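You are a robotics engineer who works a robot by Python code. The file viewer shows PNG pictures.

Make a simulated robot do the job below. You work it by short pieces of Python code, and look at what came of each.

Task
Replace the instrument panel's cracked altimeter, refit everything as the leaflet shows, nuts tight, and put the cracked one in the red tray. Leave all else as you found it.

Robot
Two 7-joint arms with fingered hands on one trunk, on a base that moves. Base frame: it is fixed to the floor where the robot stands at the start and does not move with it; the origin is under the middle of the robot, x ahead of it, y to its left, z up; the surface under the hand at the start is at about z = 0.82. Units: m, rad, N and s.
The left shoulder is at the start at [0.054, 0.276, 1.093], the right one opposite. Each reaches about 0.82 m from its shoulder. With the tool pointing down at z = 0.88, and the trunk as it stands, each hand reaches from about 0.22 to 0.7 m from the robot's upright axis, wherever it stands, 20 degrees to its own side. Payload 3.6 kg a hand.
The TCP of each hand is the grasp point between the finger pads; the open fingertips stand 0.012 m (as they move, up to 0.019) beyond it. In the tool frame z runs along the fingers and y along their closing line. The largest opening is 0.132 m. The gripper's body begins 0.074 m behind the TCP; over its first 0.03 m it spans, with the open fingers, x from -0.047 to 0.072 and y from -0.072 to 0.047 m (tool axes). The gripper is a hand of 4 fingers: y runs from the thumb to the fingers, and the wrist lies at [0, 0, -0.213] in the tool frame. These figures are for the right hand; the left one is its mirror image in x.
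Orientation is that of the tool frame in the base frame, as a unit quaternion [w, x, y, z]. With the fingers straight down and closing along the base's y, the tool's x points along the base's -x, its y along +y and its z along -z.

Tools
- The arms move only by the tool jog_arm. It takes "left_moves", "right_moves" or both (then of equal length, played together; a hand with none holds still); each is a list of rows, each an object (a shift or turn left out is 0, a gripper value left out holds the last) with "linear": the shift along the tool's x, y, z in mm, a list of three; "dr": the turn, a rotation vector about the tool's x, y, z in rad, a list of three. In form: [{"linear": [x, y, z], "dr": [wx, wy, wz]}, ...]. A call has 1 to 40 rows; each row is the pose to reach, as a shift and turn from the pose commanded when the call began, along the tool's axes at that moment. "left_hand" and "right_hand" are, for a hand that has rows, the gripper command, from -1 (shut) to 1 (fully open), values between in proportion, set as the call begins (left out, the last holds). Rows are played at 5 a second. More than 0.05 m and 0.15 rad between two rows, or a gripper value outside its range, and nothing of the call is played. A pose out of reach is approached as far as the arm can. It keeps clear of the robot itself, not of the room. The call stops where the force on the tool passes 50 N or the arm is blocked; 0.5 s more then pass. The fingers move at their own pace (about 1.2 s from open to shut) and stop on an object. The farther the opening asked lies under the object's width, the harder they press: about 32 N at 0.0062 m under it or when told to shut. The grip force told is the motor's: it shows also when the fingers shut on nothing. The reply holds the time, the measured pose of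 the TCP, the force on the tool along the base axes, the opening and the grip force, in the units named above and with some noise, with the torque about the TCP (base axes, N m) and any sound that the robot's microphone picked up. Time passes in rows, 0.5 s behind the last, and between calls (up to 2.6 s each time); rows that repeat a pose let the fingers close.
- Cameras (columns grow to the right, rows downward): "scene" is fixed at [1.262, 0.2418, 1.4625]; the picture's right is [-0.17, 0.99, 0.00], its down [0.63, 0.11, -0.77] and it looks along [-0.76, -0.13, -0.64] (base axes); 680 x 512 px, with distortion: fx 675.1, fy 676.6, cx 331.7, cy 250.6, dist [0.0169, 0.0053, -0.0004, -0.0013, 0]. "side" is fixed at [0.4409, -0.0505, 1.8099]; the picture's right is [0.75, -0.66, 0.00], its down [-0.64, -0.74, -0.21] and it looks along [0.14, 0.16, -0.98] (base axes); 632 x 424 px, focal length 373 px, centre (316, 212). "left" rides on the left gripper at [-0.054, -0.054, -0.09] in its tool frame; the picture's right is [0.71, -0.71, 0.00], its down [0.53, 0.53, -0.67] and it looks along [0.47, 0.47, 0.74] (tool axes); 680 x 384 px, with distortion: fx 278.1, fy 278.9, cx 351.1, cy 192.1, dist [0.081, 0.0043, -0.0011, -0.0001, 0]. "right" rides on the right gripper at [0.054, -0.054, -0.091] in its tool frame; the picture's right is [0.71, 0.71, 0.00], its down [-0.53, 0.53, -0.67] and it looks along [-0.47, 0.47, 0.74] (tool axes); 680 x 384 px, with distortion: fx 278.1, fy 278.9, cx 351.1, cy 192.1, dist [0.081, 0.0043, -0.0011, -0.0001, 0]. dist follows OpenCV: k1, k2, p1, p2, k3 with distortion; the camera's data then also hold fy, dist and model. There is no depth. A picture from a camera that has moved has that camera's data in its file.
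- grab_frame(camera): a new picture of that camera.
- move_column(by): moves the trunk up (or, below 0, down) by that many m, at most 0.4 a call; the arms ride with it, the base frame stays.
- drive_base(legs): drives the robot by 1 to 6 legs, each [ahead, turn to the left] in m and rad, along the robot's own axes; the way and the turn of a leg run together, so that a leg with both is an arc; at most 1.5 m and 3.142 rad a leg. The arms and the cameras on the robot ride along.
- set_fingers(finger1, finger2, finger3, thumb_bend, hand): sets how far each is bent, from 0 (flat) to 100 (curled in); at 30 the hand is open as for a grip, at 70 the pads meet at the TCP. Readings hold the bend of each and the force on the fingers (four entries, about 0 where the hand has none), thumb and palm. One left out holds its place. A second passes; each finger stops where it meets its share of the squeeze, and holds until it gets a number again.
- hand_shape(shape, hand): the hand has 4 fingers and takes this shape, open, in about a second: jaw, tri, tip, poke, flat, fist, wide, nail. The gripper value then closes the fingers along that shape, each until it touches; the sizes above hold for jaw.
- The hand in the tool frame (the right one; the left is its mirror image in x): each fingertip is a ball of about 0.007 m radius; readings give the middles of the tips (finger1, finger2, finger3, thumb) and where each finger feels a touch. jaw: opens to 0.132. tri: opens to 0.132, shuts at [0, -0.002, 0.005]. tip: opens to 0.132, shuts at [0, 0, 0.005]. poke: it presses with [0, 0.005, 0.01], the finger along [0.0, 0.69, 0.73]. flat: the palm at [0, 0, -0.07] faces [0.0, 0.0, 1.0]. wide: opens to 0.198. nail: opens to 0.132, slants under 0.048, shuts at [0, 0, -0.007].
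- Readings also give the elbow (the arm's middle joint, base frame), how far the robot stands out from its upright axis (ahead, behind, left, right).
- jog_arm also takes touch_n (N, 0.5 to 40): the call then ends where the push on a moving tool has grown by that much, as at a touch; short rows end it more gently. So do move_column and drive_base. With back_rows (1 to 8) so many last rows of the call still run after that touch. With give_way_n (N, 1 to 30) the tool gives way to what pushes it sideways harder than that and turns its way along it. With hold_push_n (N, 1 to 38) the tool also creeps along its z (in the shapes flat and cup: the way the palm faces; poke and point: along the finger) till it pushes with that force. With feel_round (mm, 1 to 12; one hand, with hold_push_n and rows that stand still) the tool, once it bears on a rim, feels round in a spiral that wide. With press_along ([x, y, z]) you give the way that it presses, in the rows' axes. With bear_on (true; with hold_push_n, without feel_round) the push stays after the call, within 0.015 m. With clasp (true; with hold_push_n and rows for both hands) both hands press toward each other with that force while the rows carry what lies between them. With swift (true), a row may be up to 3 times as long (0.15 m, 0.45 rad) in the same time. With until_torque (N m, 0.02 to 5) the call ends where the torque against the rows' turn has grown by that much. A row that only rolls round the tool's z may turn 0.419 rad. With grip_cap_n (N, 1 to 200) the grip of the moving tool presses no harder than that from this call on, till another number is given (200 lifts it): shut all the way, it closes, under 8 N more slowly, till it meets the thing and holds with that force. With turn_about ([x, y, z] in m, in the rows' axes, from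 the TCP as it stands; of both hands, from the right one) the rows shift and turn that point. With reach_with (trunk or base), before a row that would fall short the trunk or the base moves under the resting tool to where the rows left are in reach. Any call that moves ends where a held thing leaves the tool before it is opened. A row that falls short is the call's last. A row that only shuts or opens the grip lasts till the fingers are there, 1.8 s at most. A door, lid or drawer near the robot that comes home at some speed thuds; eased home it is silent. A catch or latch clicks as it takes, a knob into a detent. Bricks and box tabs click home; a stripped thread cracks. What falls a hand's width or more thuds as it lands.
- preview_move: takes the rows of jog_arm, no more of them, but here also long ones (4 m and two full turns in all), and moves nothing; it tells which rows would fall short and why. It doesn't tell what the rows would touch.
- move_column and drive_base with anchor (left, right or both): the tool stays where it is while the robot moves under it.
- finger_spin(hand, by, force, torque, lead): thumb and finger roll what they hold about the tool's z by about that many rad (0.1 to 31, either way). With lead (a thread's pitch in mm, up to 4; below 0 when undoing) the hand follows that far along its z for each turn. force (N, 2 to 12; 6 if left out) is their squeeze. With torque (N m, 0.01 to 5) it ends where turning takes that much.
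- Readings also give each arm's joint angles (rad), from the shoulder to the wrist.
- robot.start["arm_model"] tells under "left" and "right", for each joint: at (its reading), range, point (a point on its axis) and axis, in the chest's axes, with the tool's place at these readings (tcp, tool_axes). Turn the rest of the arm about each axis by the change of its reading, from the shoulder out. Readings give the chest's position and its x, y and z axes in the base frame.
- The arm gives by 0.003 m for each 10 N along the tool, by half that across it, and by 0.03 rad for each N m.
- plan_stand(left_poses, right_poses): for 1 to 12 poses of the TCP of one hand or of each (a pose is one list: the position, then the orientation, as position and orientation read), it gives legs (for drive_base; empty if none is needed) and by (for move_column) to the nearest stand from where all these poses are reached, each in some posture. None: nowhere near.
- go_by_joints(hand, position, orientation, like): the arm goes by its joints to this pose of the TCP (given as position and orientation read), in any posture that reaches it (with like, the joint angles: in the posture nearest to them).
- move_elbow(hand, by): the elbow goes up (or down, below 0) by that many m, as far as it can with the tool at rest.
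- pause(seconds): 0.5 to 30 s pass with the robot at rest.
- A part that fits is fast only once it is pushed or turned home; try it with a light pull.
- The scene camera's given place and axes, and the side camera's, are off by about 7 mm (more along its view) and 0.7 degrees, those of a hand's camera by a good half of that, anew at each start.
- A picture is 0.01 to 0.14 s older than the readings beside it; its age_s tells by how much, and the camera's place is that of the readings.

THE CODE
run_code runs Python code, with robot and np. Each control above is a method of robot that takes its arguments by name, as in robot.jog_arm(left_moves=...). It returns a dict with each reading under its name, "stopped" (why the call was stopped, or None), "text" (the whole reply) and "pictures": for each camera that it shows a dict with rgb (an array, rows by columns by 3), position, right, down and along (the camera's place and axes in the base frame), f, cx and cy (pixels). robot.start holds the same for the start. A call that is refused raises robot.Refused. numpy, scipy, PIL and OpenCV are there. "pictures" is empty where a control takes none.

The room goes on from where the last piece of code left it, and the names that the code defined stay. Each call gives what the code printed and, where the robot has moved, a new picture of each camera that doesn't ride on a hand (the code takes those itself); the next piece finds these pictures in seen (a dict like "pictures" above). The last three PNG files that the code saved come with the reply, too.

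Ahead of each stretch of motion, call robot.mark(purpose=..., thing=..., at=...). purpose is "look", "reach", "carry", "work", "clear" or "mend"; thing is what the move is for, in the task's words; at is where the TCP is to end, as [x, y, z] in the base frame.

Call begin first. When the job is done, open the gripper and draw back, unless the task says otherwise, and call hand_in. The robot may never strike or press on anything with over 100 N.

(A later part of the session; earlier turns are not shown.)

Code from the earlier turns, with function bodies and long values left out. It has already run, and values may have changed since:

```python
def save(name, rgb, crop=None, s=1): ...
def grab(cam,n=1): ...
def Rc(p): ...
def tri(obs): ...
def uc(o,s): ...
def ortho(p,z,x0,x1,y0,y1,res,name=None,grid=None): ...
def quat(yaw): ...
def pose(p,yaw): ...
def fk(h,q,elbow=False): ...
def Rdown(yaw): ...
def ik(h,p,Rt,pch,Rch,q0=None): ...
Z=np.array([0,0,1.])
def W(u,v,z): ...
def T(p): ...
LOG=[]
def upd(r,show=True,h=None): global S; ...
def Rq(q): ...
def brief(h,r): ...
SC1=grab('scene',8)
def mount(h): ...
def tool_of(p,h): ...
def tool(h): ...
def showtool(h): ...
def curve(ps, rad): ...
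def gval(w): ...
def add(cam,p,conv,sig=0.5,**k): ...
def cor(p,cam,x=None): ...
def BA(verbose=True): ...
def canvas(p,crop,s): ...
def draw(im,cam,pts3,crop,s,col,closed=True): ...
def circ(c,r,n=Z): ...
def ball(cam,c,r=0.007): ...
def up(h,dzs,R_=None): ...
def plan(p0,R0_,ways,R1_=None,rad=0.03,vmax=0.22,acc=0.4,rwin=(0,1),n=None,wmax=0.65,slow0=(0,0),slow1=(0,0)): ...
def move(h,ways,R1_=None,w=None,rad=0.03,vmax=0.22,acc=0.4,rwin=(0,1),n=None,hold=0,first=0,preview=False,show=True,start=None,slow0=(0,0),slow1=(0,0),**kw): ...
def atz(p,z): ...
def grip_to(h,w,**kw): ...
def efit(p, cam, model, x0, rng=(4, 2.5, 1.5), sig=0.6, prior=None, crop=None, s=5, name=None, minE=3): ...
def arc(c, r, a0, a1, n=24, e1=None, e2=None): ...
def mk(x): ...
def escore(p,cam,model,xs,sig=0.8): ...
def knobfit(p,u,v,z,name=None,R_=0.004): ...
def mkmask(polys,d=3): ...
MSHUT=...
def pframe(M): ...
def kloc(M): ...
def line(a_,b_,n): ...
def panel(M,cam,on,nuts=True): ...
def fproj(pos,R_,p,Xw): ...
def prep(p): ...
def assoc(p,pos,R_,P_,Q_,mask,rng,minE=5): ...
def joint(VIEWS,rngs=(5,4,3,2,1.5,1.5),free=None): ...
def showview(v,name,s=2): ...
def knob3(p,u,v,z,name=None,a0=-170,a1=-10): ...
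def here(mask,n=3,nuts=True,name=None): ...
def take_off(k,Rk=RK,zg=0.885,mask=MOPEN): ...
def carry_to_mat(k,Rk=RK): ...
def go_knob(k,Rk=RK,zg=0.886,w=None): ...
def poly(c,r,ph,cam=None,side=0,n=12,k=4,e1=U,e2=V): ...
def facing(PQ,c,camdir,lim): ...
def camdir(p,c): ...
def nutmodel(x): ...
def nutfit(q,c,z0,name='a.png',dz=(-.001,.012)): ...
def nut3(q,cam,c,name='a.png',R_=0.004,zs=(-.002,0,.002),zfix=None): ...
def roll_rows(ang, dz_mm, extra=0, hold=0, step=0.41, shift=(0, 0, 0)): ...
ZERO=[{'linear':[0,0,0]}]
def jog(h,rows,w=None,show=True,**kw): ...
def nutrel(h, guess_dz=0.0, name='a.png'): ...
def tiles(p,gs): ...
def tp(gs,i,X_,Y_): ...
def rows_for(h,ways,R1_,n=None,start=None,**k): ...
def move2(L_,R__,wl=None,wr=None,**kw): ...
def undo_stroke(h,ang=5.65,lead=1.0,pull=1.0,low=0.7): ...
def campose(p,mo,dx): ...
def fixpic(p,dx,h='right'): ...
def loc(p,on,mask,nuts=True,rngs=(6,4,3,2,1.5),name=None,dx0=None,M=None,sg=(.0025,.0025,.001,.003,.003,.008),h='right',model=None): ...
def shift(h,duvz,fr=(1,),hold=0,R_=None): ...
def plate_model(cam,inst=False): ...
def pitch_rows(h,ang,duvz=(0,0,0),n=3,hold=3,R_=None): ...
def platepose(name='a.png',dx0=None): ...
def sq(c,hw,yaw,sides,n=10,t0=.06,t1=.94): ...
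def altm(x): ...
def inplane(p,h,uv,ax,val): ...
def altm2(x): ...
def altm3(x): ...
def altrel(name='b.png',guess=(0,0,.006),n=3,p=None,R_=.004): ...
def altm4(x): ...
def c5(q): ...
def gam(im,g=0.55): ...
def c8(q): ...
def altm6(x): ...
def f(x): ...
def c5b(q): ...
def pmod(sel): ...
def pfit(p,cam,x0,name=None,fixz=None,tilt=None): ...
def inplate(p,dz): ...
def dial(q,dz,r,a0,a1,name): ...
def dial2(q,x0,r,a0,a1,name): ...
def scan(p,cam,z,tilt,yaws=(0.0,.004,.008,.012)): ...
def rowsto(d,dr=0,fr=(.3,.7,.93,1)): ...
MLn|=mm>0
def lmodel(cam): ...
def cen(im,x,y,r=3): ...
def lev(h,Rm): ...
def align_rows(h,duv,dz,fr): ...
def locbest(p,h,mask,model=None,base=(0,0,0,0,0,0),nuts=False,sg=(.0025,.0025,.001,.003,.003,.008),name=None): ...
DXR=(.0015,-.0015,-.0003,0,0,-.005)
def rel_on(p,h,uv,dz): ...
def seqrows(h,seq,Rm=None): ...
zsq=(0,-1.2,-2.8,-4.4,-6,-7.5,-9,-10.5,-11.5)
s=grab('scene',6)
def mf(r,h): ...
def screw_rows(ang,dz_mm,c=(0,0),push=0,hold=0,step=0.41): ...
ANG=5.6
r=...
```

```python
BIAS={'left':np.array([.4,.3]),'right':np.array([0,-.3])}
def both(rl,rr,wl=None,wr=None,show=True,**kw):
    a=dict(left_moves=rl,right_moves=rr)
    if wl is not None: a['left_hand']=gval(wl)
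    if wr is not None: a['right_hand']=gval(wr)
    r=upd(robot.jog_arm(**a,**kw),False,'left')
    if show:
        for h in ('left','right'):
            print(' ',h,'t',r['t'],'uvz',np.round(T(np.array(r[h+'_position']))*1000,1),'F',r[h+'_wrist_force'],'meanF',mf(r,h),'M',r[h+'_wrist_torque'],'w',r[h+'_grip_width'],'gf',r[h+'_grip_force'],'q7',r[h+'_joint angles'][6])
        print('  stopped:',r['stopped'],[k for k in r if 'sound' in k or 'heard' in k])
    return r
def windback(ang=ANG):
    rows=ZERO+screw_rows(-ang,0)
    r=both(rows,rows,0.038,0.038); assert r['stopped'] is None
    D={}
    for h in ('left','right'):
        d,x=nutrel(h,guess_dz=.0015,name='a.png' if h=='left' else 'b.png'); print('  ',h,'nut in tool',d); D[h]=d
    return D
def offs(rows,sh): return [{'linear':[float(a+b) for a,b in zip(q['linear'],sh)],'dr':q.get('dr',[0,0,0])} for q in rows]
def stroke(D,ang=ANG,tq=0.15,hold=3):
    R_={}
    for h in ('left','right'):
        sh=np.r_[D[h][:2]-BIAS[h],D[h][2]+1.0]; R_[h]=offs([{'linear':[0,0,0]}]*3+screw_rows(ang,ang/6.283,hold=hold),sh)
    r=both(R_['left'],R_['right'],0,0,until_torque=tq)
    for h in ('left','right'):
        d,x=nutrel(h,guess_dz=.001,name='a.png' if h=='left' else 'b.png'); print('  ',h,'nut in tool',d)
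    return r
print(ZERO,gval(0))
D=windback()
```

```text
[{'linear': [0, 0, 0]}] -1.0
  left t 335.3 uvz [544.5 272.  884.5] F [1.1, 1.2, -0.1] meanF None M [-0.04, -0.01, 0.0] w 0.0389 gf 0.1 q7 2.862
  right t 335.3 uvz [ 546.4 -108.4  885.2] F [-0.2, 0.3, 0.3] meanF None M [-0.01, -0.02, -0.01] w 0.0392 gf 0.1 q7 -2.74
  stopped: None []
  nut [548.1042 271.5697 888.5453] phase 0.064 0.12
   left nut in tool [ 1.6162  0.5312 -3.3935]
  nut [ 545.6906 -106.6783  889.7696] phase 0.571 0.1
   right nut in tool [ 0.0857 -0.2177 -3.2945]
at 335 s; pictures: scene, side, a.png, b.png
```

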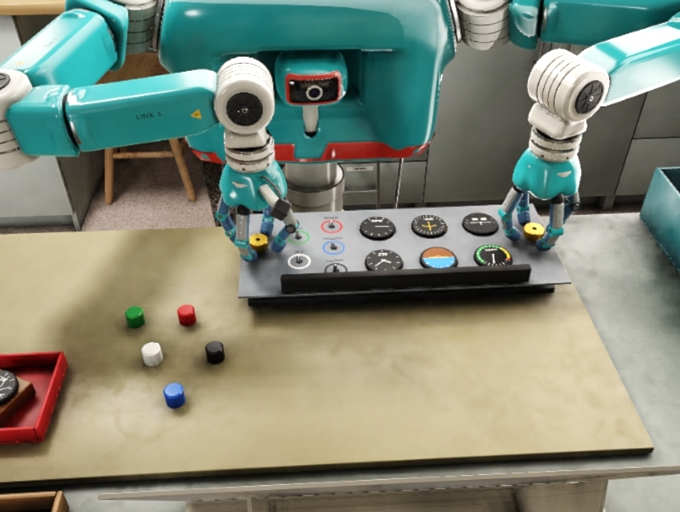

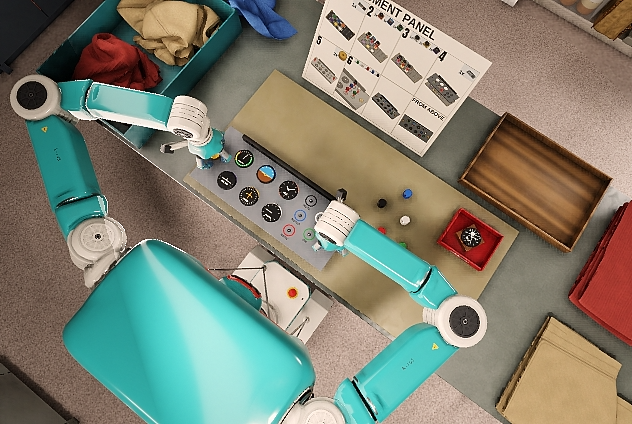

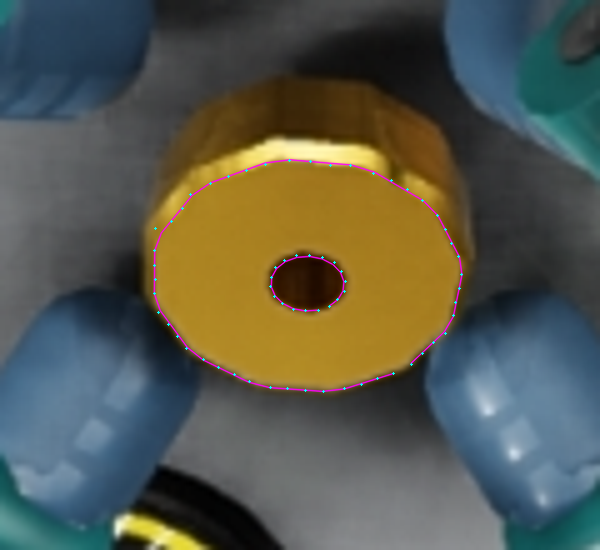

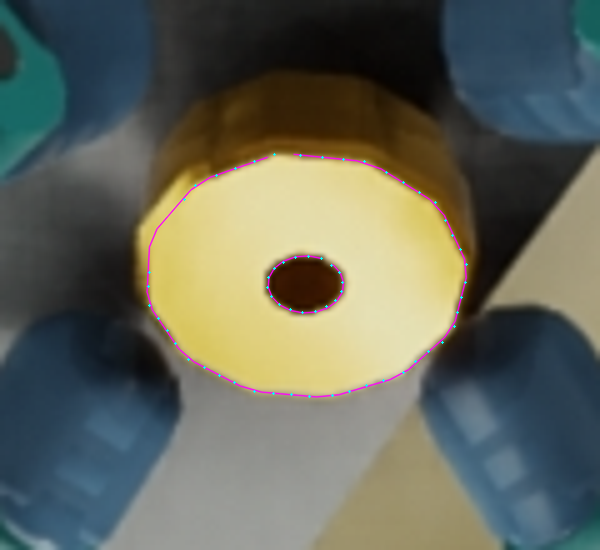

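```python
def heights():
    s=grab('scene',10); o=[]
    for (x,y) in ((258,241),(534,229)):
        g=s['rgb'][y-3:y+4,x-3:x+4].astype(float)[...,:2].sum(-1); j=np.unravel_index(np.argmin(g[1:-1,1:-1]),(5,5)); o.append(cen(s['rgb'],x+j[1]-2,y+j[0]-2))
    pr=grab('right',4); st,q=locbest(pr,'right',MSHUT,base=DXR); xr=nut3(q,'right',st[0]+Z*.0015,name=None,R_=.002)
    pl=grab('left',4); st,q=locbest(pl,'left',MLn,model=lmodel,base=(.001,.002,.001,0,0.002,-.01),sg=(.003,.003,.001,.003,.003,.01)); xl=nut3(q,'left',st[0]+Z*.0015,name=None,R_=.002)
    print('  scene holes',np.round(o,2).tolist(),'right top',round(xr[2]*1000,2),'left top',round(xl[2]*1000,2)); return o,xr,xl
H=[heights()]
print('orig',cen(SC1['rgb'],257,241),cen(SC1['rgb'],533,231))
r=stroke(D)
```

```text
located right [ 546.7609 -109.2029  884.8673] zaxis [ 0.0005  0.0011 -1.    ] dx [ 1.4226 -2.3812 -1.7572 -0.9465  1.8002 -1.5932] 168 0.11
  nut [ 546.986  -109.001   888.2536] phase 0.556 0.11
  located left [545.2912 274.2653 886.5801] zaxis [ 0.0018  0.0033 -1.    ] dx [ -0.4921   2.8653   1.6253   2.8327   0.9643 -11.7236] 175 0.14
  nut [542.7266 277.3817 895.0576] phase 0.047 0.17
  scene holes [[257.53, 238.98], [533.94, 228.01]] right top 888.25 left top 895.06
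orig [256.6536 240.7398] [532.6941 230.3473]
  left t 340.0 uvz [545.5 271.4 885.9] F [-2.8, 1.5, -0.4] meanF [-2.73  1.61 -0.13] M [0.02, 0.04, 0.04] w 0.0258 gf 14.7 q7 -2.74
  right t 340.0 uvz [ 546.4 -108.7  886.3] F [1.3, -0.3, 0.1] meanF [ 1.12 -1.11  0.12] M [0.0, -0.02, -0.01] w 0.0225 gf 10.8 q7 2.862
  stopped: None []
  nut [547.2679 272.2269 886.3085] phase 0.166 0.13
   left nut in tool [ 0.7287  0.0402 -0.9697]
  nut [ 545.8011 -108.7657  887.3175] phase -0.016 0.12
   right nut in tool [-0.4296 -0.3374 -1.6333]
at 340 s; pictures: scene, side, a.png, b.png
```

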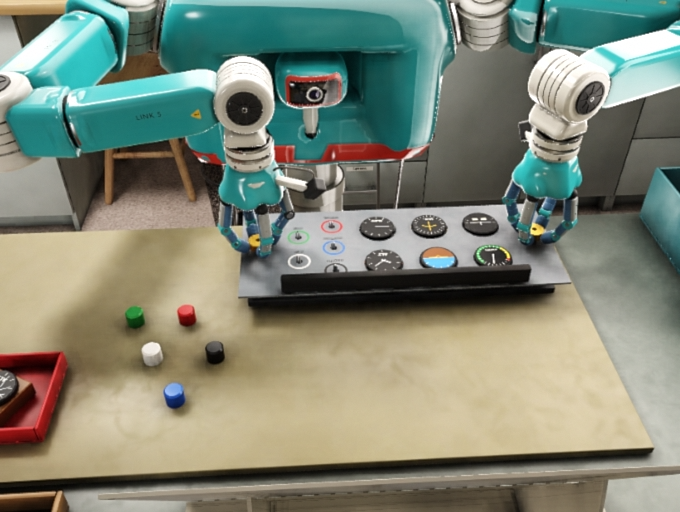

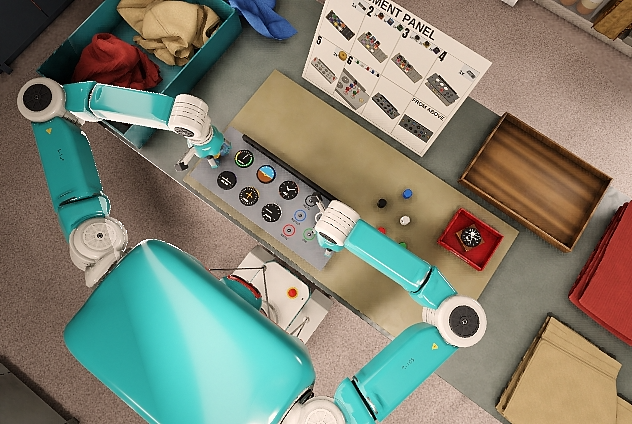

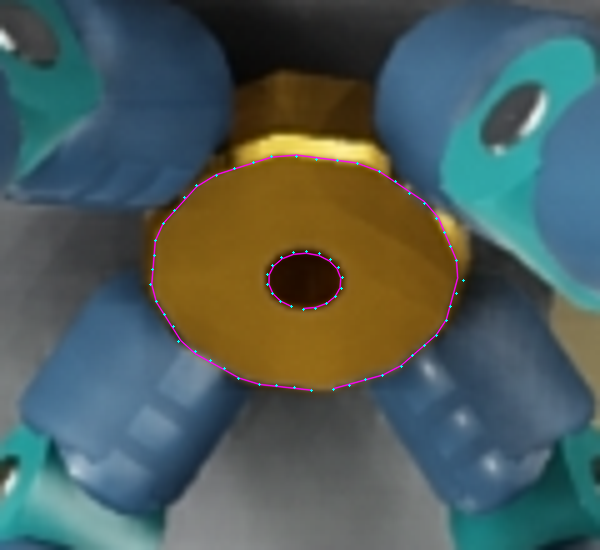

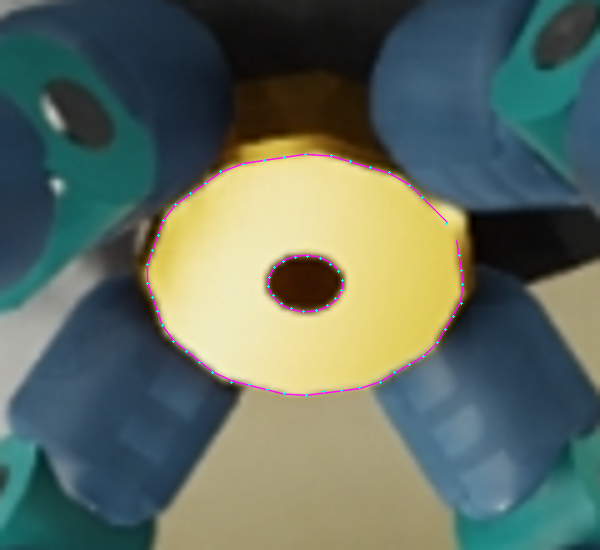

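```python
def heights(D):
    s=grab('scene',10); o=[]
    for (x,y) in ((258,240),(534,229)):
        g=s['rgb'][y-3:y+4,x-3:x+4].astype(float)[...,:2].sum(-1); j=np.unravel_index(np.argmin(g[1:-1,1:-1]),(5,5)); o.append(cen(s['rgb'],x+j[1]-2,y+j[0]-2))
    pr=grab('right',4); st,q=locbest(pr,'right',MSHUT,base=DXR); xr=nut3(q,'right',st[0]+st[1]@D['right']/1000,name=None,R_=.0005)
    pl=grab('left',4); st,q=locbest(pl,'left',MLn,model=lmodel,base=(.001,.002,.001,0,0.002,-.01),sg=(.003,.003,.001,.003,.003,.01)); xl=nut3(q,'left',st[0]+st[1]@D['left']/1000,name=None,R_=.0005)
    print('  scene holes',np.round(o,2).tolist(),'right top',round(xr[2]*1000,2),'left top',round(xl[2]*1000,2)); return o,xr,xl
D=windback(); H.append(heights(D))
assert all(np.abs(D[h][:2]).max()<3 and -4<D[h][2]<1.5 for h in D)
r=stroke(D)
```

```text
left t 344.5 uvz [545.7 271.  885.9] F [-0.2, 0.3, -0.3] meanF None M [0.03, 0.03, -0.01] w 0.038 gf 0.0 q7 2.857
  right t 344.5 uvz [ 545.9 -108.6  886.1] F [1.4, 0.4, -0.6] meanF None M [-0.02, 0.01, 0.02] w 0.0383 gf 0.0 q7 -2.742
  stopped: None []
  nut [547.0307 272.4801 887.2035] phase 0.203 0.14
   left nut in tool [ 0.0588 -0.2636 -1.4791]
  nut [ 546.2676 -107.6497  888.0062] phase -0.014 0.1
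   right nut in tool [ 0.2386 -0.0853 -1.2313]
  located right [ 546.4933 -109.1158  885.8612] zaxis [ 0.0021 -0.     -1.    ] dx [ 0.5032 -1.5886 -0.8918 -0.8153 -0.6778 -2.846 ] 165 0.11
  nut [ 546.929  -109.0275  887.3386] phase 0.485 0.11
  located left [546.8745 273.7126 887.7346] zaxis [-0.0015  0.001  -1.    ] dx [  0.7694   2.1089   2.2776   3.3324   1.8364 -15.4628] 180 0.14
  nut [546.993  273.91   889.0689] phase 0.187 0.15
  scene holes [[257.61, 239.52], [533.77, 228.52]] right top 887.34 left top 889.07
  left t 349.6 uvz [545.8 272.8 885.6] F [-3.0, -1.0, 0.2] meanF [-2.05 -0.47 -0.04] M [0.01, 0.05, 0.04] w 0.0231 gf 15.9 q7 -2.751
  right t 349.6 uvz [ 547.9 -108.4  885.1] F [0.3, -0.5, 0.5] meanF [ 0.54 -0.7   0.03] M [0.04, 0.01, -0.01] w 0.0228 gf 10.4 q7 2.859
  stopped: None []
  nut [545.9586 270.4243 887.8978] phase 0.522 0.21
   left nut in tool [-0.1645 -0.1503 -2.2378]
  nut [ 545.7626 -107.813   887.6397] phase 0.132 0.12
   right nut in tool [-0.1279 -0.3139 -1.6474]
at 350 s; pictures: scene, side, a.png, b.png
```

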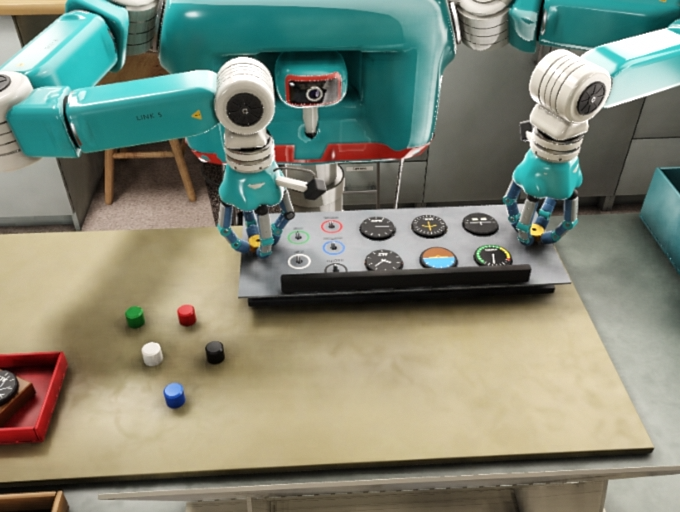

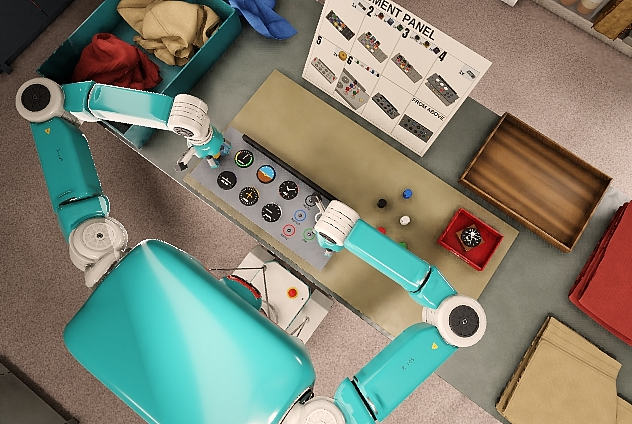

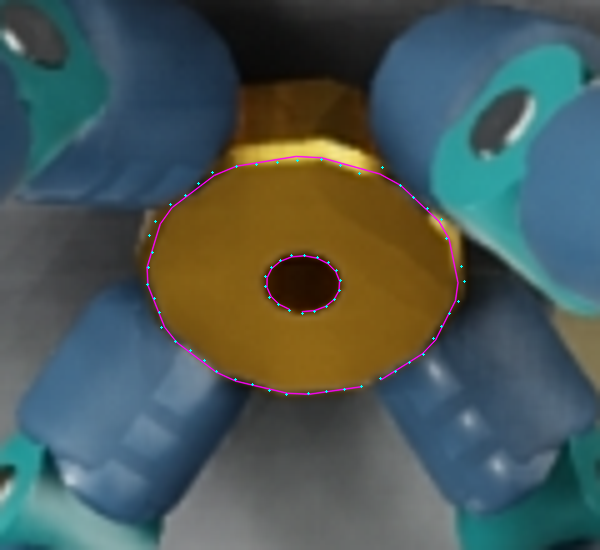

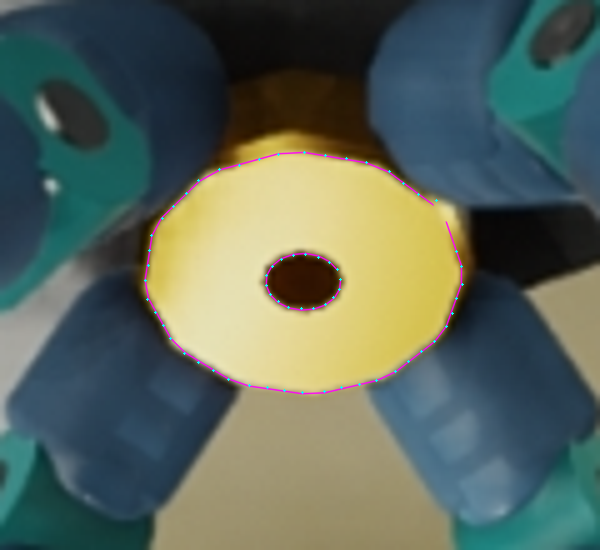

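```python
D=windback(); H.append(heights(D))
assert all(np.abs(D[h][:2]).max()<3 and -4<D[h][2]<1.5 for h in D)
r=stroke(D)
sd3=grab('side',12); save('c.png',sd3['rgb'],crop=(295,0,500,165),s=6)
```

```text
left t 354.1 uvz [544.6 272.  885.7] F [-0.9, 0.0, 0.3] meanF None M [-0.03, 0.04, 0.03] w 0.0405 gf 0.1 q7 2.855
  right t 354.1 uvz [ 548.1 -108.7  884.1] F [-0.1, 0.4, 0.3] meanF None M [-0.02, -0.01, 0.01] w 0.0371 gf 0.1 q7 -2.749
  stopped: None []
  nut [547.8254 271.3513 887.8583] phase 0.439 0.12
   left nut in tool [ 0.8784  1.0637 -0.4723]
  nut [ 546.0087 -107.1486  886.5061] phase 0.132 0.1
   right nut in tool [-0.8625 -1.2583 -2.3109]
  located right [ 547.3543 -110.4172  884.2063] zaxis [ 0.0017  0.0025 -1.    ] dx [ 1.0296 -1.9434  0.0036  0.338   0.2938 -1.7102] 158 0.12
  nut [ 546.992  -108.9382  886.5674] phase 0.127 0.11
  located left [545.9915 274.9031 887.913 ] zaxis [-0.0025  0.0032 -1.    ] dx [ -0.0227   3.0452   0.8131   3.1294   2.3312 -11.6947] 176 0.13
  nut [546.9941 274.0062 888.404 ] phase -0.096 0.15
  scene holes [[257.73, 240.01], [533.7, 228.99]] right top 886.57 left top 888.4
  left t 358.8 uvz [546.6 274.1 883.7] F [-3.5, 4.3, -0.1] meanF [-2.93  4.71  0.04] M [0.02, 0.03, 0.04] w 0.0226 gf 14.7 q7 -2.752
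  right t 358.8 uvz [ 545.8 -106.8  886.3] F [1.8, -3.0, -0.4] meanF [ 0.81 -3.3  -0.13] M [-0.02, 0.02, 0.02] w 0.0236 gf 14.3 q7 2.864
  stopped: None []
  nut [548.995  272.8399 885.4292] phase 0.344 0.13
   left nut in tool [-1.1312  1.1899 -1.7003]
  nut [ 546.248  -108.4953  886.87  ] phase 0.071 0.15
   right nut in tool [-0.3152  0.6722 -0.6477]
at 359 s; pictures: scene, side, a.png, b.png, c.png
```

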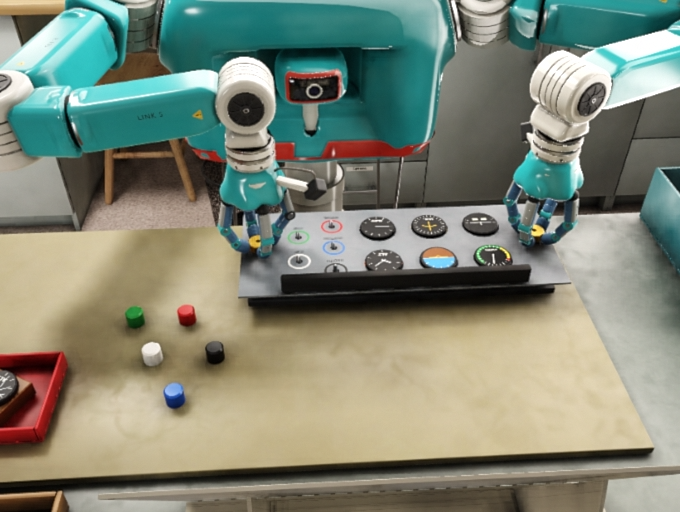

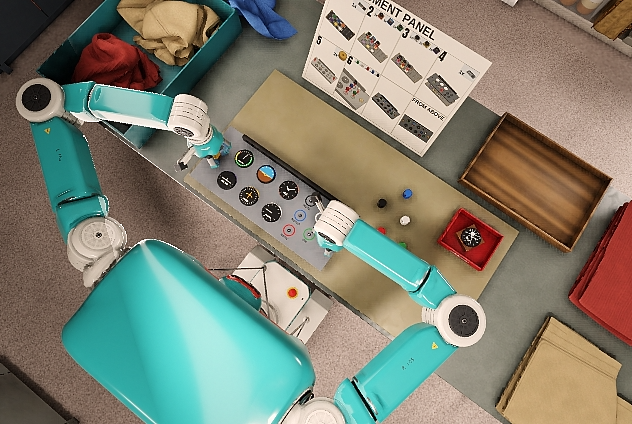

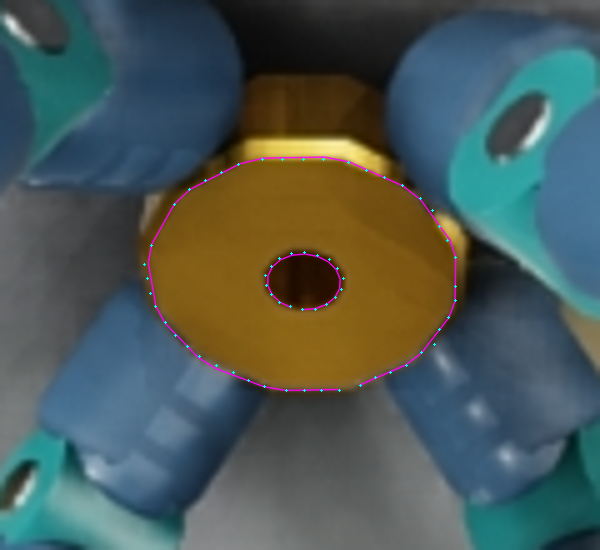

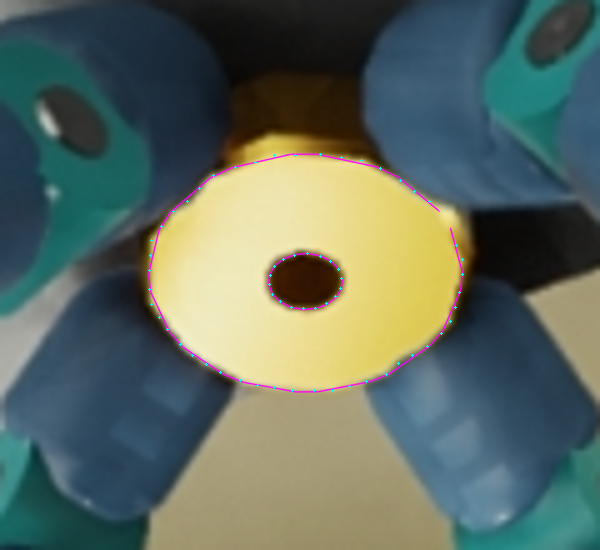

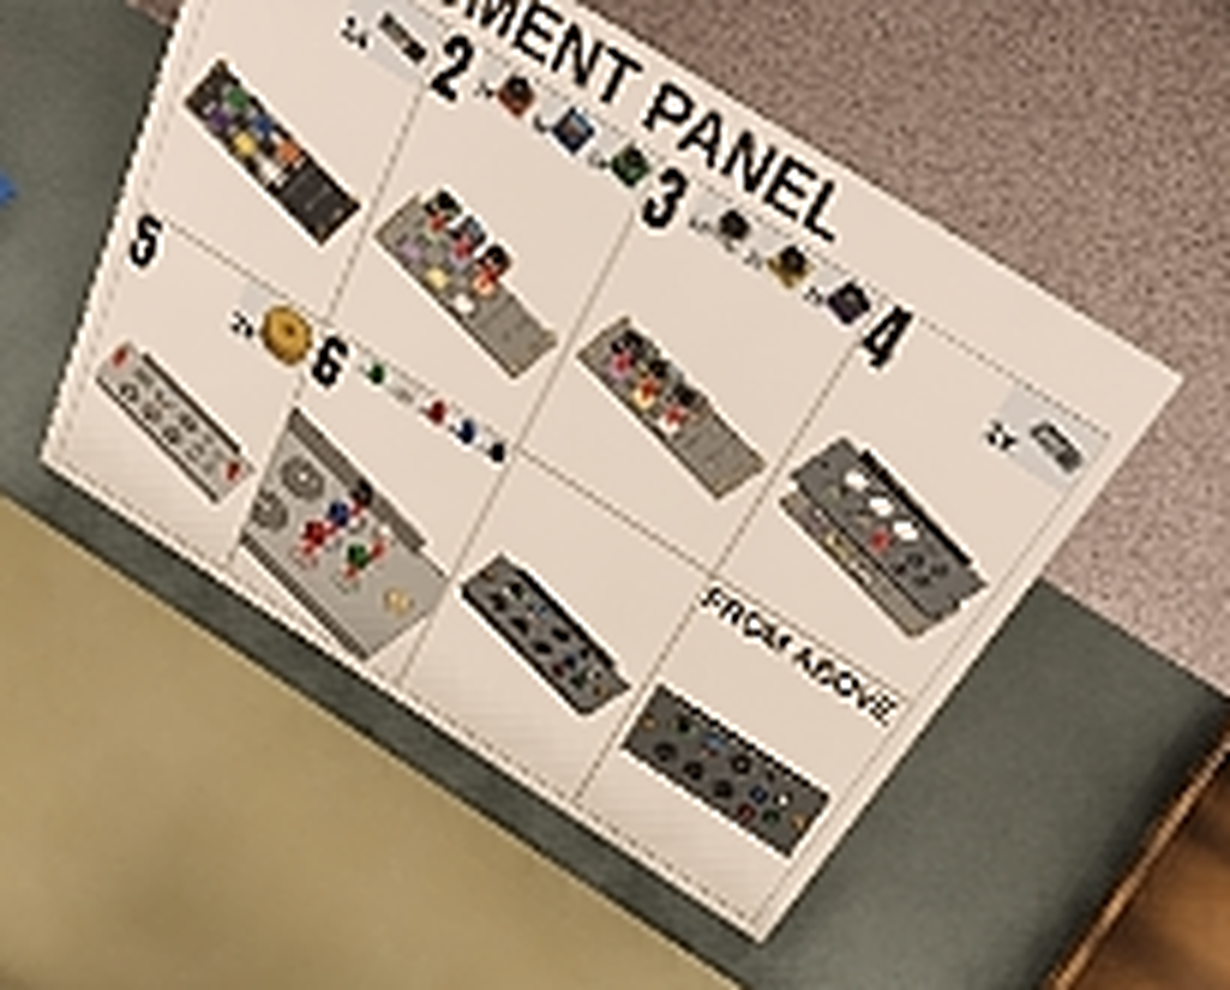

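```python
def screw_sched(steps,lead=1.0,hold=0):
    a=np.cumsum(steps); rows=[{'linear':[0,0,float(lead*x/6.283)],'dr':[0,0,float(x)]} for x in a]; return rows+[rows[-1]]*hold
D=windback(); H.append(heights(D))
assert all(np.abs(D[h][:2]).max()<3 and -4<D[h][2]<1.5 for h in D)
steps=[.2]+[.4]*7+[.3]*3+[.25]*6+[.2]; print(sum(steps))
R_={h:offs([{'linear':[0,0,0]}]*3+screw_sched(steps,hold=3),np.r_[(D[h][:2]-BIAS[h])*.6,(D[h][2]+1.0)*.7]) for h in D}
r=both(R_['left'],R_['right'],0,0,until_torque=0.12)
for h in ('left','right'):
    d,x=nutrel(h,guess_dz=.001,name='a.png' if h=='left' else 'b.png'); print('  ',h,'nut in tool',d)
```

```text
left t 363.3 uvz [545.7 271.1 885.4] F [-0.9, 1.2, -0.7] meanF None M [0.03, 0.01, 0.0] w 0.0394 gf 0.0 q7 2.859
  right t 363.3 uvz [ 546.  -106.3  886.4] F [-0.5, 0.2, -0.3] meanF None M [-0.04, -0.03, -0.02] w 0.0381 gf 0.1 q7 -2.745
  stopped: None []
  nut [546.6569 272.4135 885.7217] phase 0.331 0.13
   left nut in tool [ 0.3733 -0.3208 -0.8408]
  nut [ 545.4991 -107.5509  885.3801] phase 0.247 0.08
   right nut in tool [0.3492 0.2697 0.7272]
  located right [ 546.5038 -108.7445  886.0032] zaxis [-0.0007  0.0017 -1.    ] dx [ 1.4072 -1.6786 -0.1926 -0.3842  1.1258 -2.1919] 170 0.12
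  nut [ 546.7757 -109.0951  885.3284] phase 0.246 0.1
  located left [546.465  273.7579 887.1893] zaxis [-0.0032  0.0066 -1.    ] dx [  0.9002   2.1366   2.587    3.0779   2.2407 -11.9662] 177 0.14
  nut [546.8819 274.0714 887.8967] phase 0.32 0.14
  scene holes [[257.74, 240.64], [533.63, 229.72]] right top 885.33 left top 887.9
5.6000000000000005
  left t 367.3 uvz [545.  272.9 882.5] F [-0.5, -0.7, 1.4] meanF None M [-0.03, 0.01, -0.14] w 0.0244 gf 14.9 q7 -1.611
  right t 367.3 uvz [ 546.6 -109.2  883. ] F [1.6, -1.4, 2.5] meanF None M [-0.01, -0.02, -0.12] w 0.0227 gf 14.5 q7 1.731
  stopped: stopped in row 18 (right hand): the torque grew by the amount asked; the commanded pose is now the measured one []
  nut [546.8257 271.6155 886.0063] phase 0.088 0.11
   left nut in tool [ 0.6466 -0.4109 -1.5563]
  nut [ 545.2396 -108.3099  885.8656] phase 0.227 0.15
   right nut in tool [ 0.9202 -0.613  -2.7051]
at 367 s; pictures: scene, side, a.png, b.png
```

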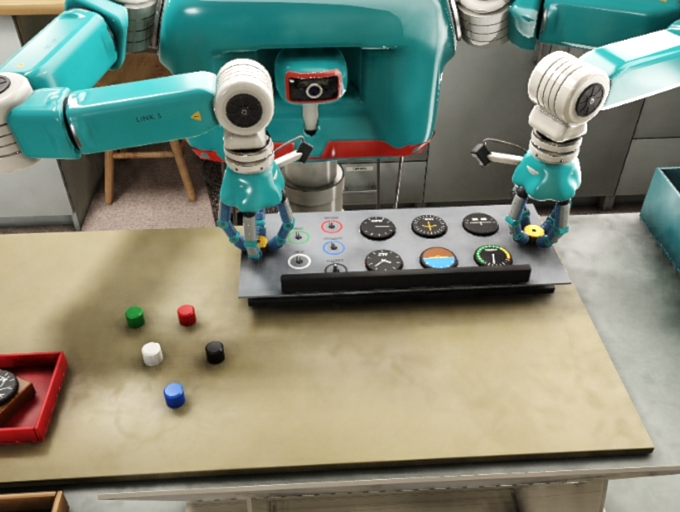

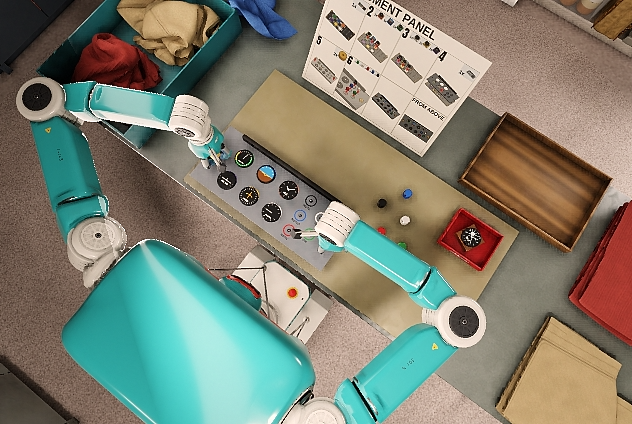

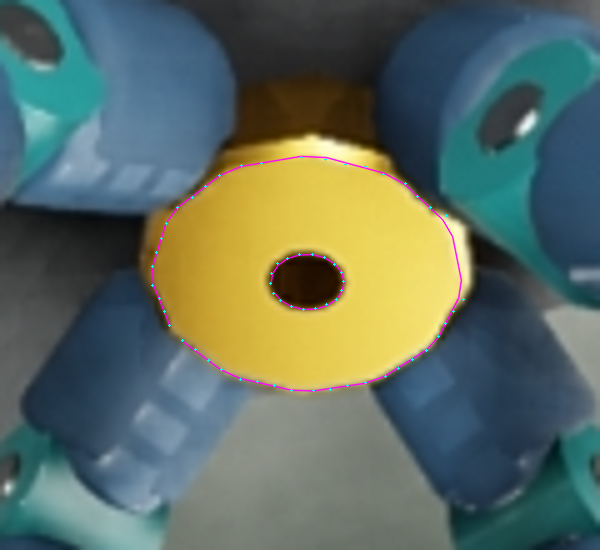

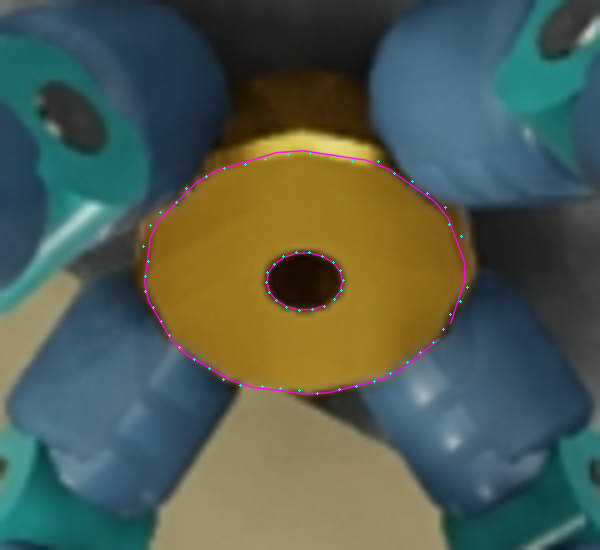

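```python
print(r['text'])
```

```text
t: 367.3
left_position: [0.4703, 0.3877, 0.8825]
left_orientation: [-0.003, 0.452, 0.892, 0.0]
left_wrist_force: [-0.5, -0.7, 1.4]
left_wrist_torque: [-0.03, 0.01, -0.14]
left_grip_width: 0.0244
left_grip_force: 14.9
left_shape: jaw
left_bend: [64.0, 64.0, 64.0, 62.0]
left_finger forces: [14.6, 14.1, 13.6, 0.1, 12.2, 0.1]
left_fingertips: [[-0.018, -0.0004, 0.0047], [0.0002, 0.0171, 0.0043], [0.0168, 0.0002, 0.0048], [0.0002, -0.0182, 0.0049]]
left_touch: [[-0.014, -0.001, 0.0047], [-0.0003, 0.0131, 0.0051], [0.0131, -0.0003, 0.0058], [0.0001, -0.0138, 0.0045]]
left_joint angles: [1.131, 1.377, -0.951, 2.241, -1.511, 1.585, -1.611]
left_elbow: [0.2681, 0.5936, 1.0952]
right_position: [0.5572, 0.0156, 0.883]
right_orientation: [0.003, 0.665, 0.747, 0.002]
right_wrist_force: [1.6, -1.4, 2.5]
right_wrist_torque: [-0.01, -0.02, -0.12]
right_grip_width: 0.0227
right_grip_force: 14.5
right_shape: jaw
right_bend: [63.0, 64.0, 64.0, 63.0]
right_finger forces: [12.3, 15.5, 12.0, 0.1, 15.4, 0.0]
right_fingertips: [[0.018, 0.0008, 0.0051], [0.0, 0.0173, 0.0058], [-0.0163, -0.0002, 0.0056], [-0.0002, -0.017, 0.0054]]
right_touch: [[0.0157, 0.0, 0.0049], [0.0004, 0.0144, 0.0044], [-0.0133, -0.0005, 0.0042], [0.0001, -0.0126, 0.0047]]
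right_joint angles: [1.436, 0.658, -1.126, 2.018, 1.534, -1.688, 1.731]
right_elbow: [0.6043, -0.2671, 1.0633]
left joints allow a turn about the tool's z of: [1.396, -4.538]
right joints allow a turn about the tool's z of: [1.222, -4.712]
trunk travel left (down, up): [-0.348, 0.328]
robot x, y, heading: [0.1791, 0.0128, 0.22]
stands out: [0.427, 0.26, 0.611, 0.424]
chest position: [0.1942, 0.0155, 1.0698]
chest axes: [[0.974, 0.2171, -0.0648], [-0.2175, 0.9761, 0.0001], [0.0633, 0.014, 0.9979]]
stopped in row 18 (right hand): the torque grew by the amount asked; the commanded pose is now the measured one
at 367 s; pictures: none, as the robot has not moved
```

```python
def nutphase(h):
    p=grab(h,5); pt,Rt=tool_of(p,h); x=nut3(p,h,pt+Z*.0018,name='a.png' if h=='left' else 'b.png',R_=0.002); return x
rows=[{'linear':[0,0,-.3],'dr':[0,0,a]} for a in (.03,.06,.09,.12,.12,.12)]
r=both(rows,rows,until_torque=0.45)
for h in ('left','right'): nutphase(h)
```

```text
left t 369.0 uvz [544.8 273.2 882.7] F [0.2, -0.3, 0.1] meanF [ 0.17 -0.53  0.16] M [-0.02, -0.01, 0.16] w 0.0242 gf 15.2 q7 -1.724
  right t 369.0 uvz [ 546.6 -109.2  883.2] F [0.7, -0.3, 0.3] meanF [ 1.08 -0.54  0.27] M [-0.03, -0.03, 0.17] w 0.0227 gf 14.4 q7 1.838
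  stopped: None []
  nut [546.3284 273.2229 885.5545] phase 0.05 0.15
  nut [ 545.2976 -109.8643  885.1512] phase 0.138 0.16
at 369 s; pictures: scene, side, a.png, b.png
```

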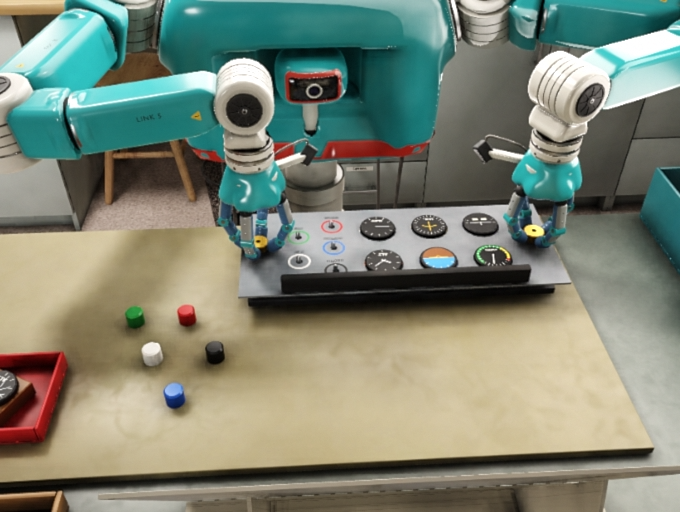

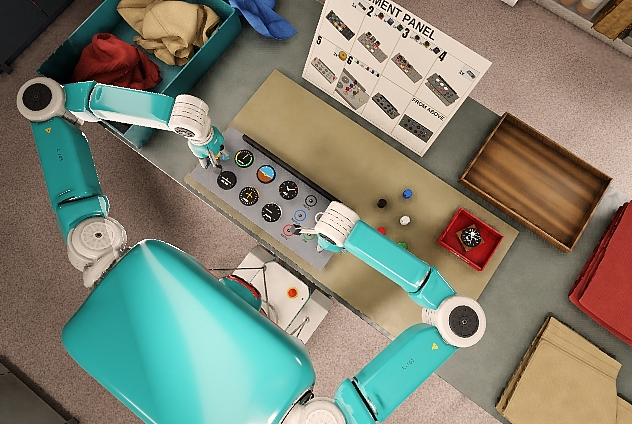

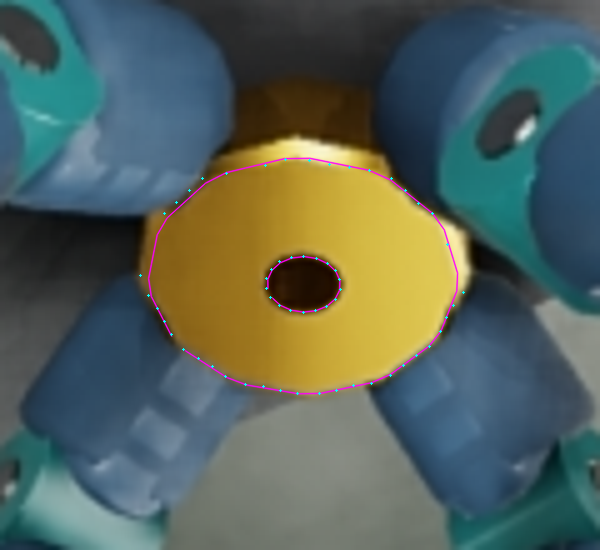

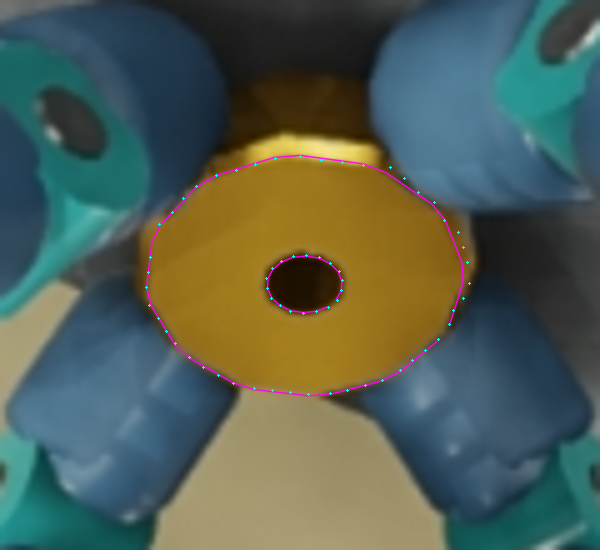

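```python
rows=[{'linear':[0,0,0.02*a/.16],'dr':[0,0,a]} for a in (.04,.08,.12,.16,.16,.16)]
r=both(rows,rows,until_torque=0.25)
for h in ('left','right'): nutphase(h)
```

```text
left t 371.5 uvz [545.  273.1 882.7] F [0.1, -1.0, -0.1] meanF [-0.46 -0.01 -0.24] M [0.01, -0.01, 0.24] w 0.0243 gf 14.9 q7 -1.881
  right t 371.5 uvz [ 546.3 -109.1  883.2] F [1.2, -0.9, -0.1] meanF [ 1.   -0.57 -0.25] M [-0.02, -0.01, 0.27] w 0.0226 gf 15.3 q7 1.998
  stopped: None []
  nut [547.8285 273.4331 883.353 ] phase 0.445 0.22
  nut [ 545.9267 -109.4258  885.2716] phase -0.016 0.18
at 371 s; pictures: scene, side, a.png, b.png
```

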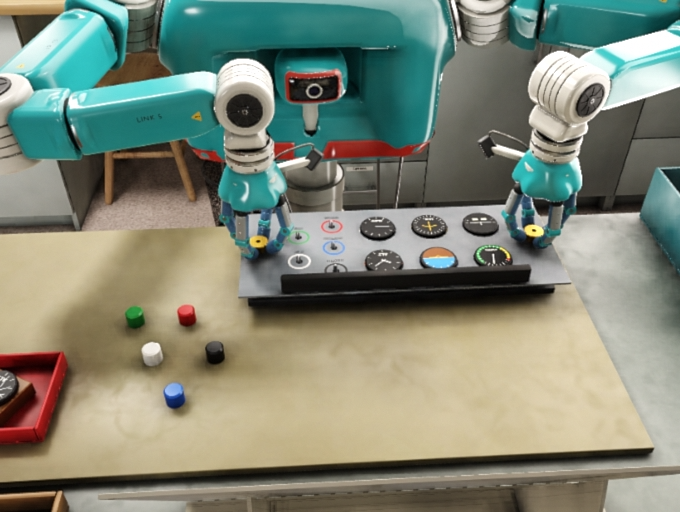

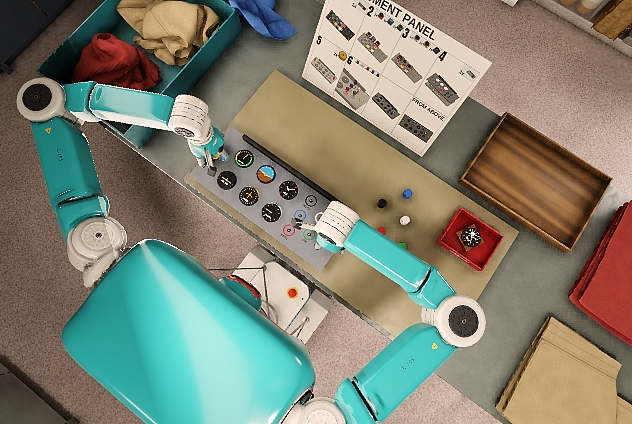

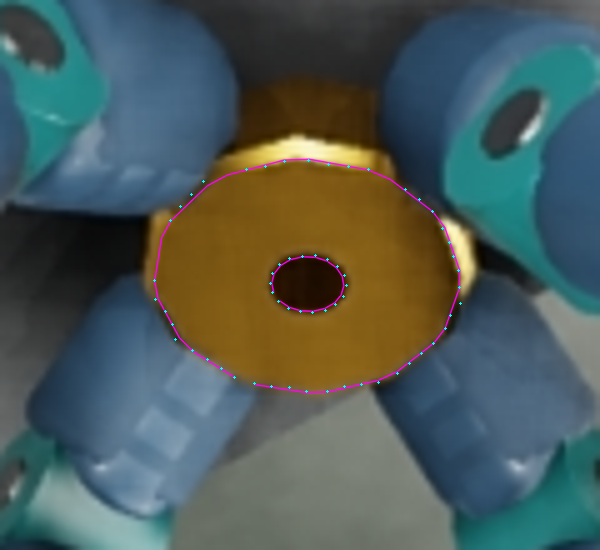

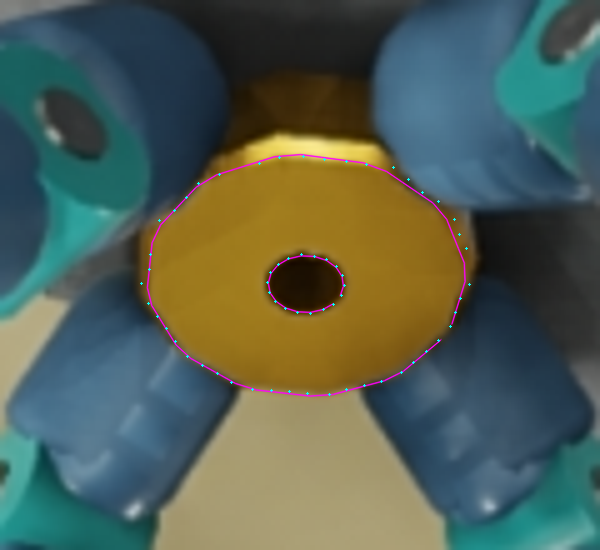

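```python
for i,l in enumerate(LOG):
    if 'right_wrist_torque' in l and 100<l['t']<200:
        print(i,l['t'],'R',np.round(T(np.array(l['right_position'])),3),l['right_wrist_torque'][2],l['right_joint angles'][6],l['right_grip_force'],l['right_shape'],'| L',np.round(T(np.array(l['left_position'])),3),l['left_wrist_torque'][2],l['left_joint angles'][6],l['left_grip_force'],(l['stopped'] or '')[:60],[x for x in l['text'].split('\n') if 'roll' in x or 'spin' in x][:1])
```

```text
35 117.0 R [ 0.548 -0.109  0.897] -0.04 1.644 2.3 tip | L [0.645 0.188 1.08 ] -0.02 -0.492 0.0 the grip shut on nothing ['fingers rolled: -6.283']
36 117.9 R [ 0.547 -0.107  0.907] 0.0 1.648 0.0 tip | L [0.644 0.189 1.08 ] 0.0 -0.492 0.1  []
37 118.8 R [ 0.547 -0.107  0.907] 0.0 1.648 0.1 jaw | L [0.644 0.189 1.08 ] 0.03 -0.492 0.0  []
38 121.3 R [ 0.547 -0.105  0.888] -0.03 2.838 0.0 jaw | L [0.644 0.189 1.08 ] 0.03 -0.492 0.0  []
39 122.6 R [ 0.548 -0.109  0.886] 0.04 2.84 10.8 jaw | L [0.645 0.189 1.079] 0.02 -0.492 0.1  []
40 126.5 R [ 0.548 -0.108  0.886] -0.01 -2.765 15.5 jaw | L [0.645 0.189 1.079] 0.03 -0.49 0.1  []
41 127.6 R [ 0.547 -0.108  0.888] -0.02 -2.765 0.0 jaw | L [0.644 0.189 1.079] -0.04 -0.492 0.0  []
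42 131.1 R [ 0.546 -0.108  0.887] 0.01 2.894 0.2 jaw | L [0.644 0.189 1.08 ] -0.01 -0.492 0.1  []
43 135.6 R [ 0.548 -0.108  0.888] 0.01 -2.766 15.7 jaw | L [0.645 0.188 1.079] 0.01 -0.49 0.1  []
44 137.2 R [ 0.548 -0.108  0.888] 0.01 -2.766 0.0 jaw | L [0.645 0.189 1.079] -0.01 -0.492 0.1  []
45 140.6 R [ 0.548 -0.108  0.891] -0.01 2.889 0.1 jaw | L [0.644 0.189 1.08 ] 0.04 -0.492 0.0  []
46 145.2 R [ 0.549 -0.109  0.891] -0.04 -2.763 14.7 jaw | L [0.645 0.188 1.079] 0.05 -0.49 0.0  []
47 146.3 R [ 0.547 -0.107  0.892] 0.0 -2.763 0.1 jaw | L [0.645 0.189 1.079] 0.01 -0.492 0.0  []
48 149.6 R [ 0.546 -0.108  0.888] -0.01 2.896 0.1 jaw | L [0.644 0.189 1.08 ] -0.02 -0.492 0.1  []
49 154.3 R [ 0.547 -0.108  0.889] 0.0 -2.765 14.5 jaw | L [0.645 0.188 1.079] 0.01 -0.49 0.0  []
50 156.6 R [ 0.546 -0.108  0.908] 0.04 -2.758 15.0 jaw | L [0.644 0.189 1.079] 0.01 -0.492 0.0  []
51 161.7 R [ 0.602 -0.335  0.852] -0.04 -1.368 14.2 jaw | L [0.544 0.273 0.906] 0.02 -2.784 0.1  []
52 163.1 R [ 0.601 -0.333  0.849] 0.0 -1.368 15.2 jaw | L [0.544 0.273 0.906] 0.0 -2.784 0.0 stopped in row 5 (right hand): the force on the tool changed []
53 164.6 R [ 0.6   -0.333  0.848] 0.01 -1.368 0.1 jaw | L [0.544 0.273 0.906] 0.02 -2.784 0.1  []
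54 166.3 R [ 0.6   -0.333  0.848] -0.02 -1.368 0.0 jaw | L [0.545 0.271 0.884] 0.0 -2.779 0.1  []
55 167.6 R [ 0.6   -0.333  0.848] -0.01 -1.368 0.1 jaw | L [0.545 0.273 0.883] 0.01 -2.779 10.5  []
56 171.1 R [ 0.6   -0.333  0.848] 0.01 -1.367 0.0 jaw | L [0.546 0.272 0.883] -0.02 2.869 14.9  []
57 172.4 R [ 0.6   -0.333  0.848] 0.01 -1.367 0.1 jaw | L [0.545 0.274 0.885] -0.03 2.864 0.0  []
58 176.0 R [ 0.601 -0.333  0.848] -0.04 -1.368 0.1 jaw | L [0.545 0.271 0.884] 0.01 -2.78 0.0  []
59 180.0 R [ 0.601 -0.335  0.849] 0.03 -1.37 0.0 jaw | L [0.545 0.271 0.884] -0.02 2.871 14.6  []
60 181.3 R [ 0.601 -0.335  0.849] 0.03 -1.37 0.0 jaw | L [0.546 0.272 0.886] 0.03 2.866 0.0  []
61 184.7 R [ 0.601 -0.335  0.849] 0.02 -1.368 0.2 jaw | L [0.545 0.272 0.886] -0.03 -2.782 0.1  []
62 189.1 R [ 0.602 -0.335  0.849] 0.01 -1.368 0.1 jaw | L [0.545 0.272 0.886] -0.03 2.875 10.3  []
63 190.1 R [ 0.601 -0.335  0.849] -0.02 -1.368 0.1 jaw | L [0.545 0.272 0.887] 0.03 2.871 0.1  []
64 193.5 R [ 0.601 -0.335  0.849] 0.01 -1.368 0.0 jaw | L [0.546 0.271 0.887] 0.01 -2.784 0.0  []
65 198.4 R [ 0.602 -0.335  0.848] -0.02 -1.368 0.0 jaw | L [0.547 0.271 0.886] 0.0 2.873 15.4  []
66 199.9 R [ 0.601 -0.335  0.849] -0.01 -1.368 0.0 jaw | L [0.547 0.271 0.886] 0.0 2.873 0.1  []
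at 371 s; pictures: none, as the robot has not moved
```

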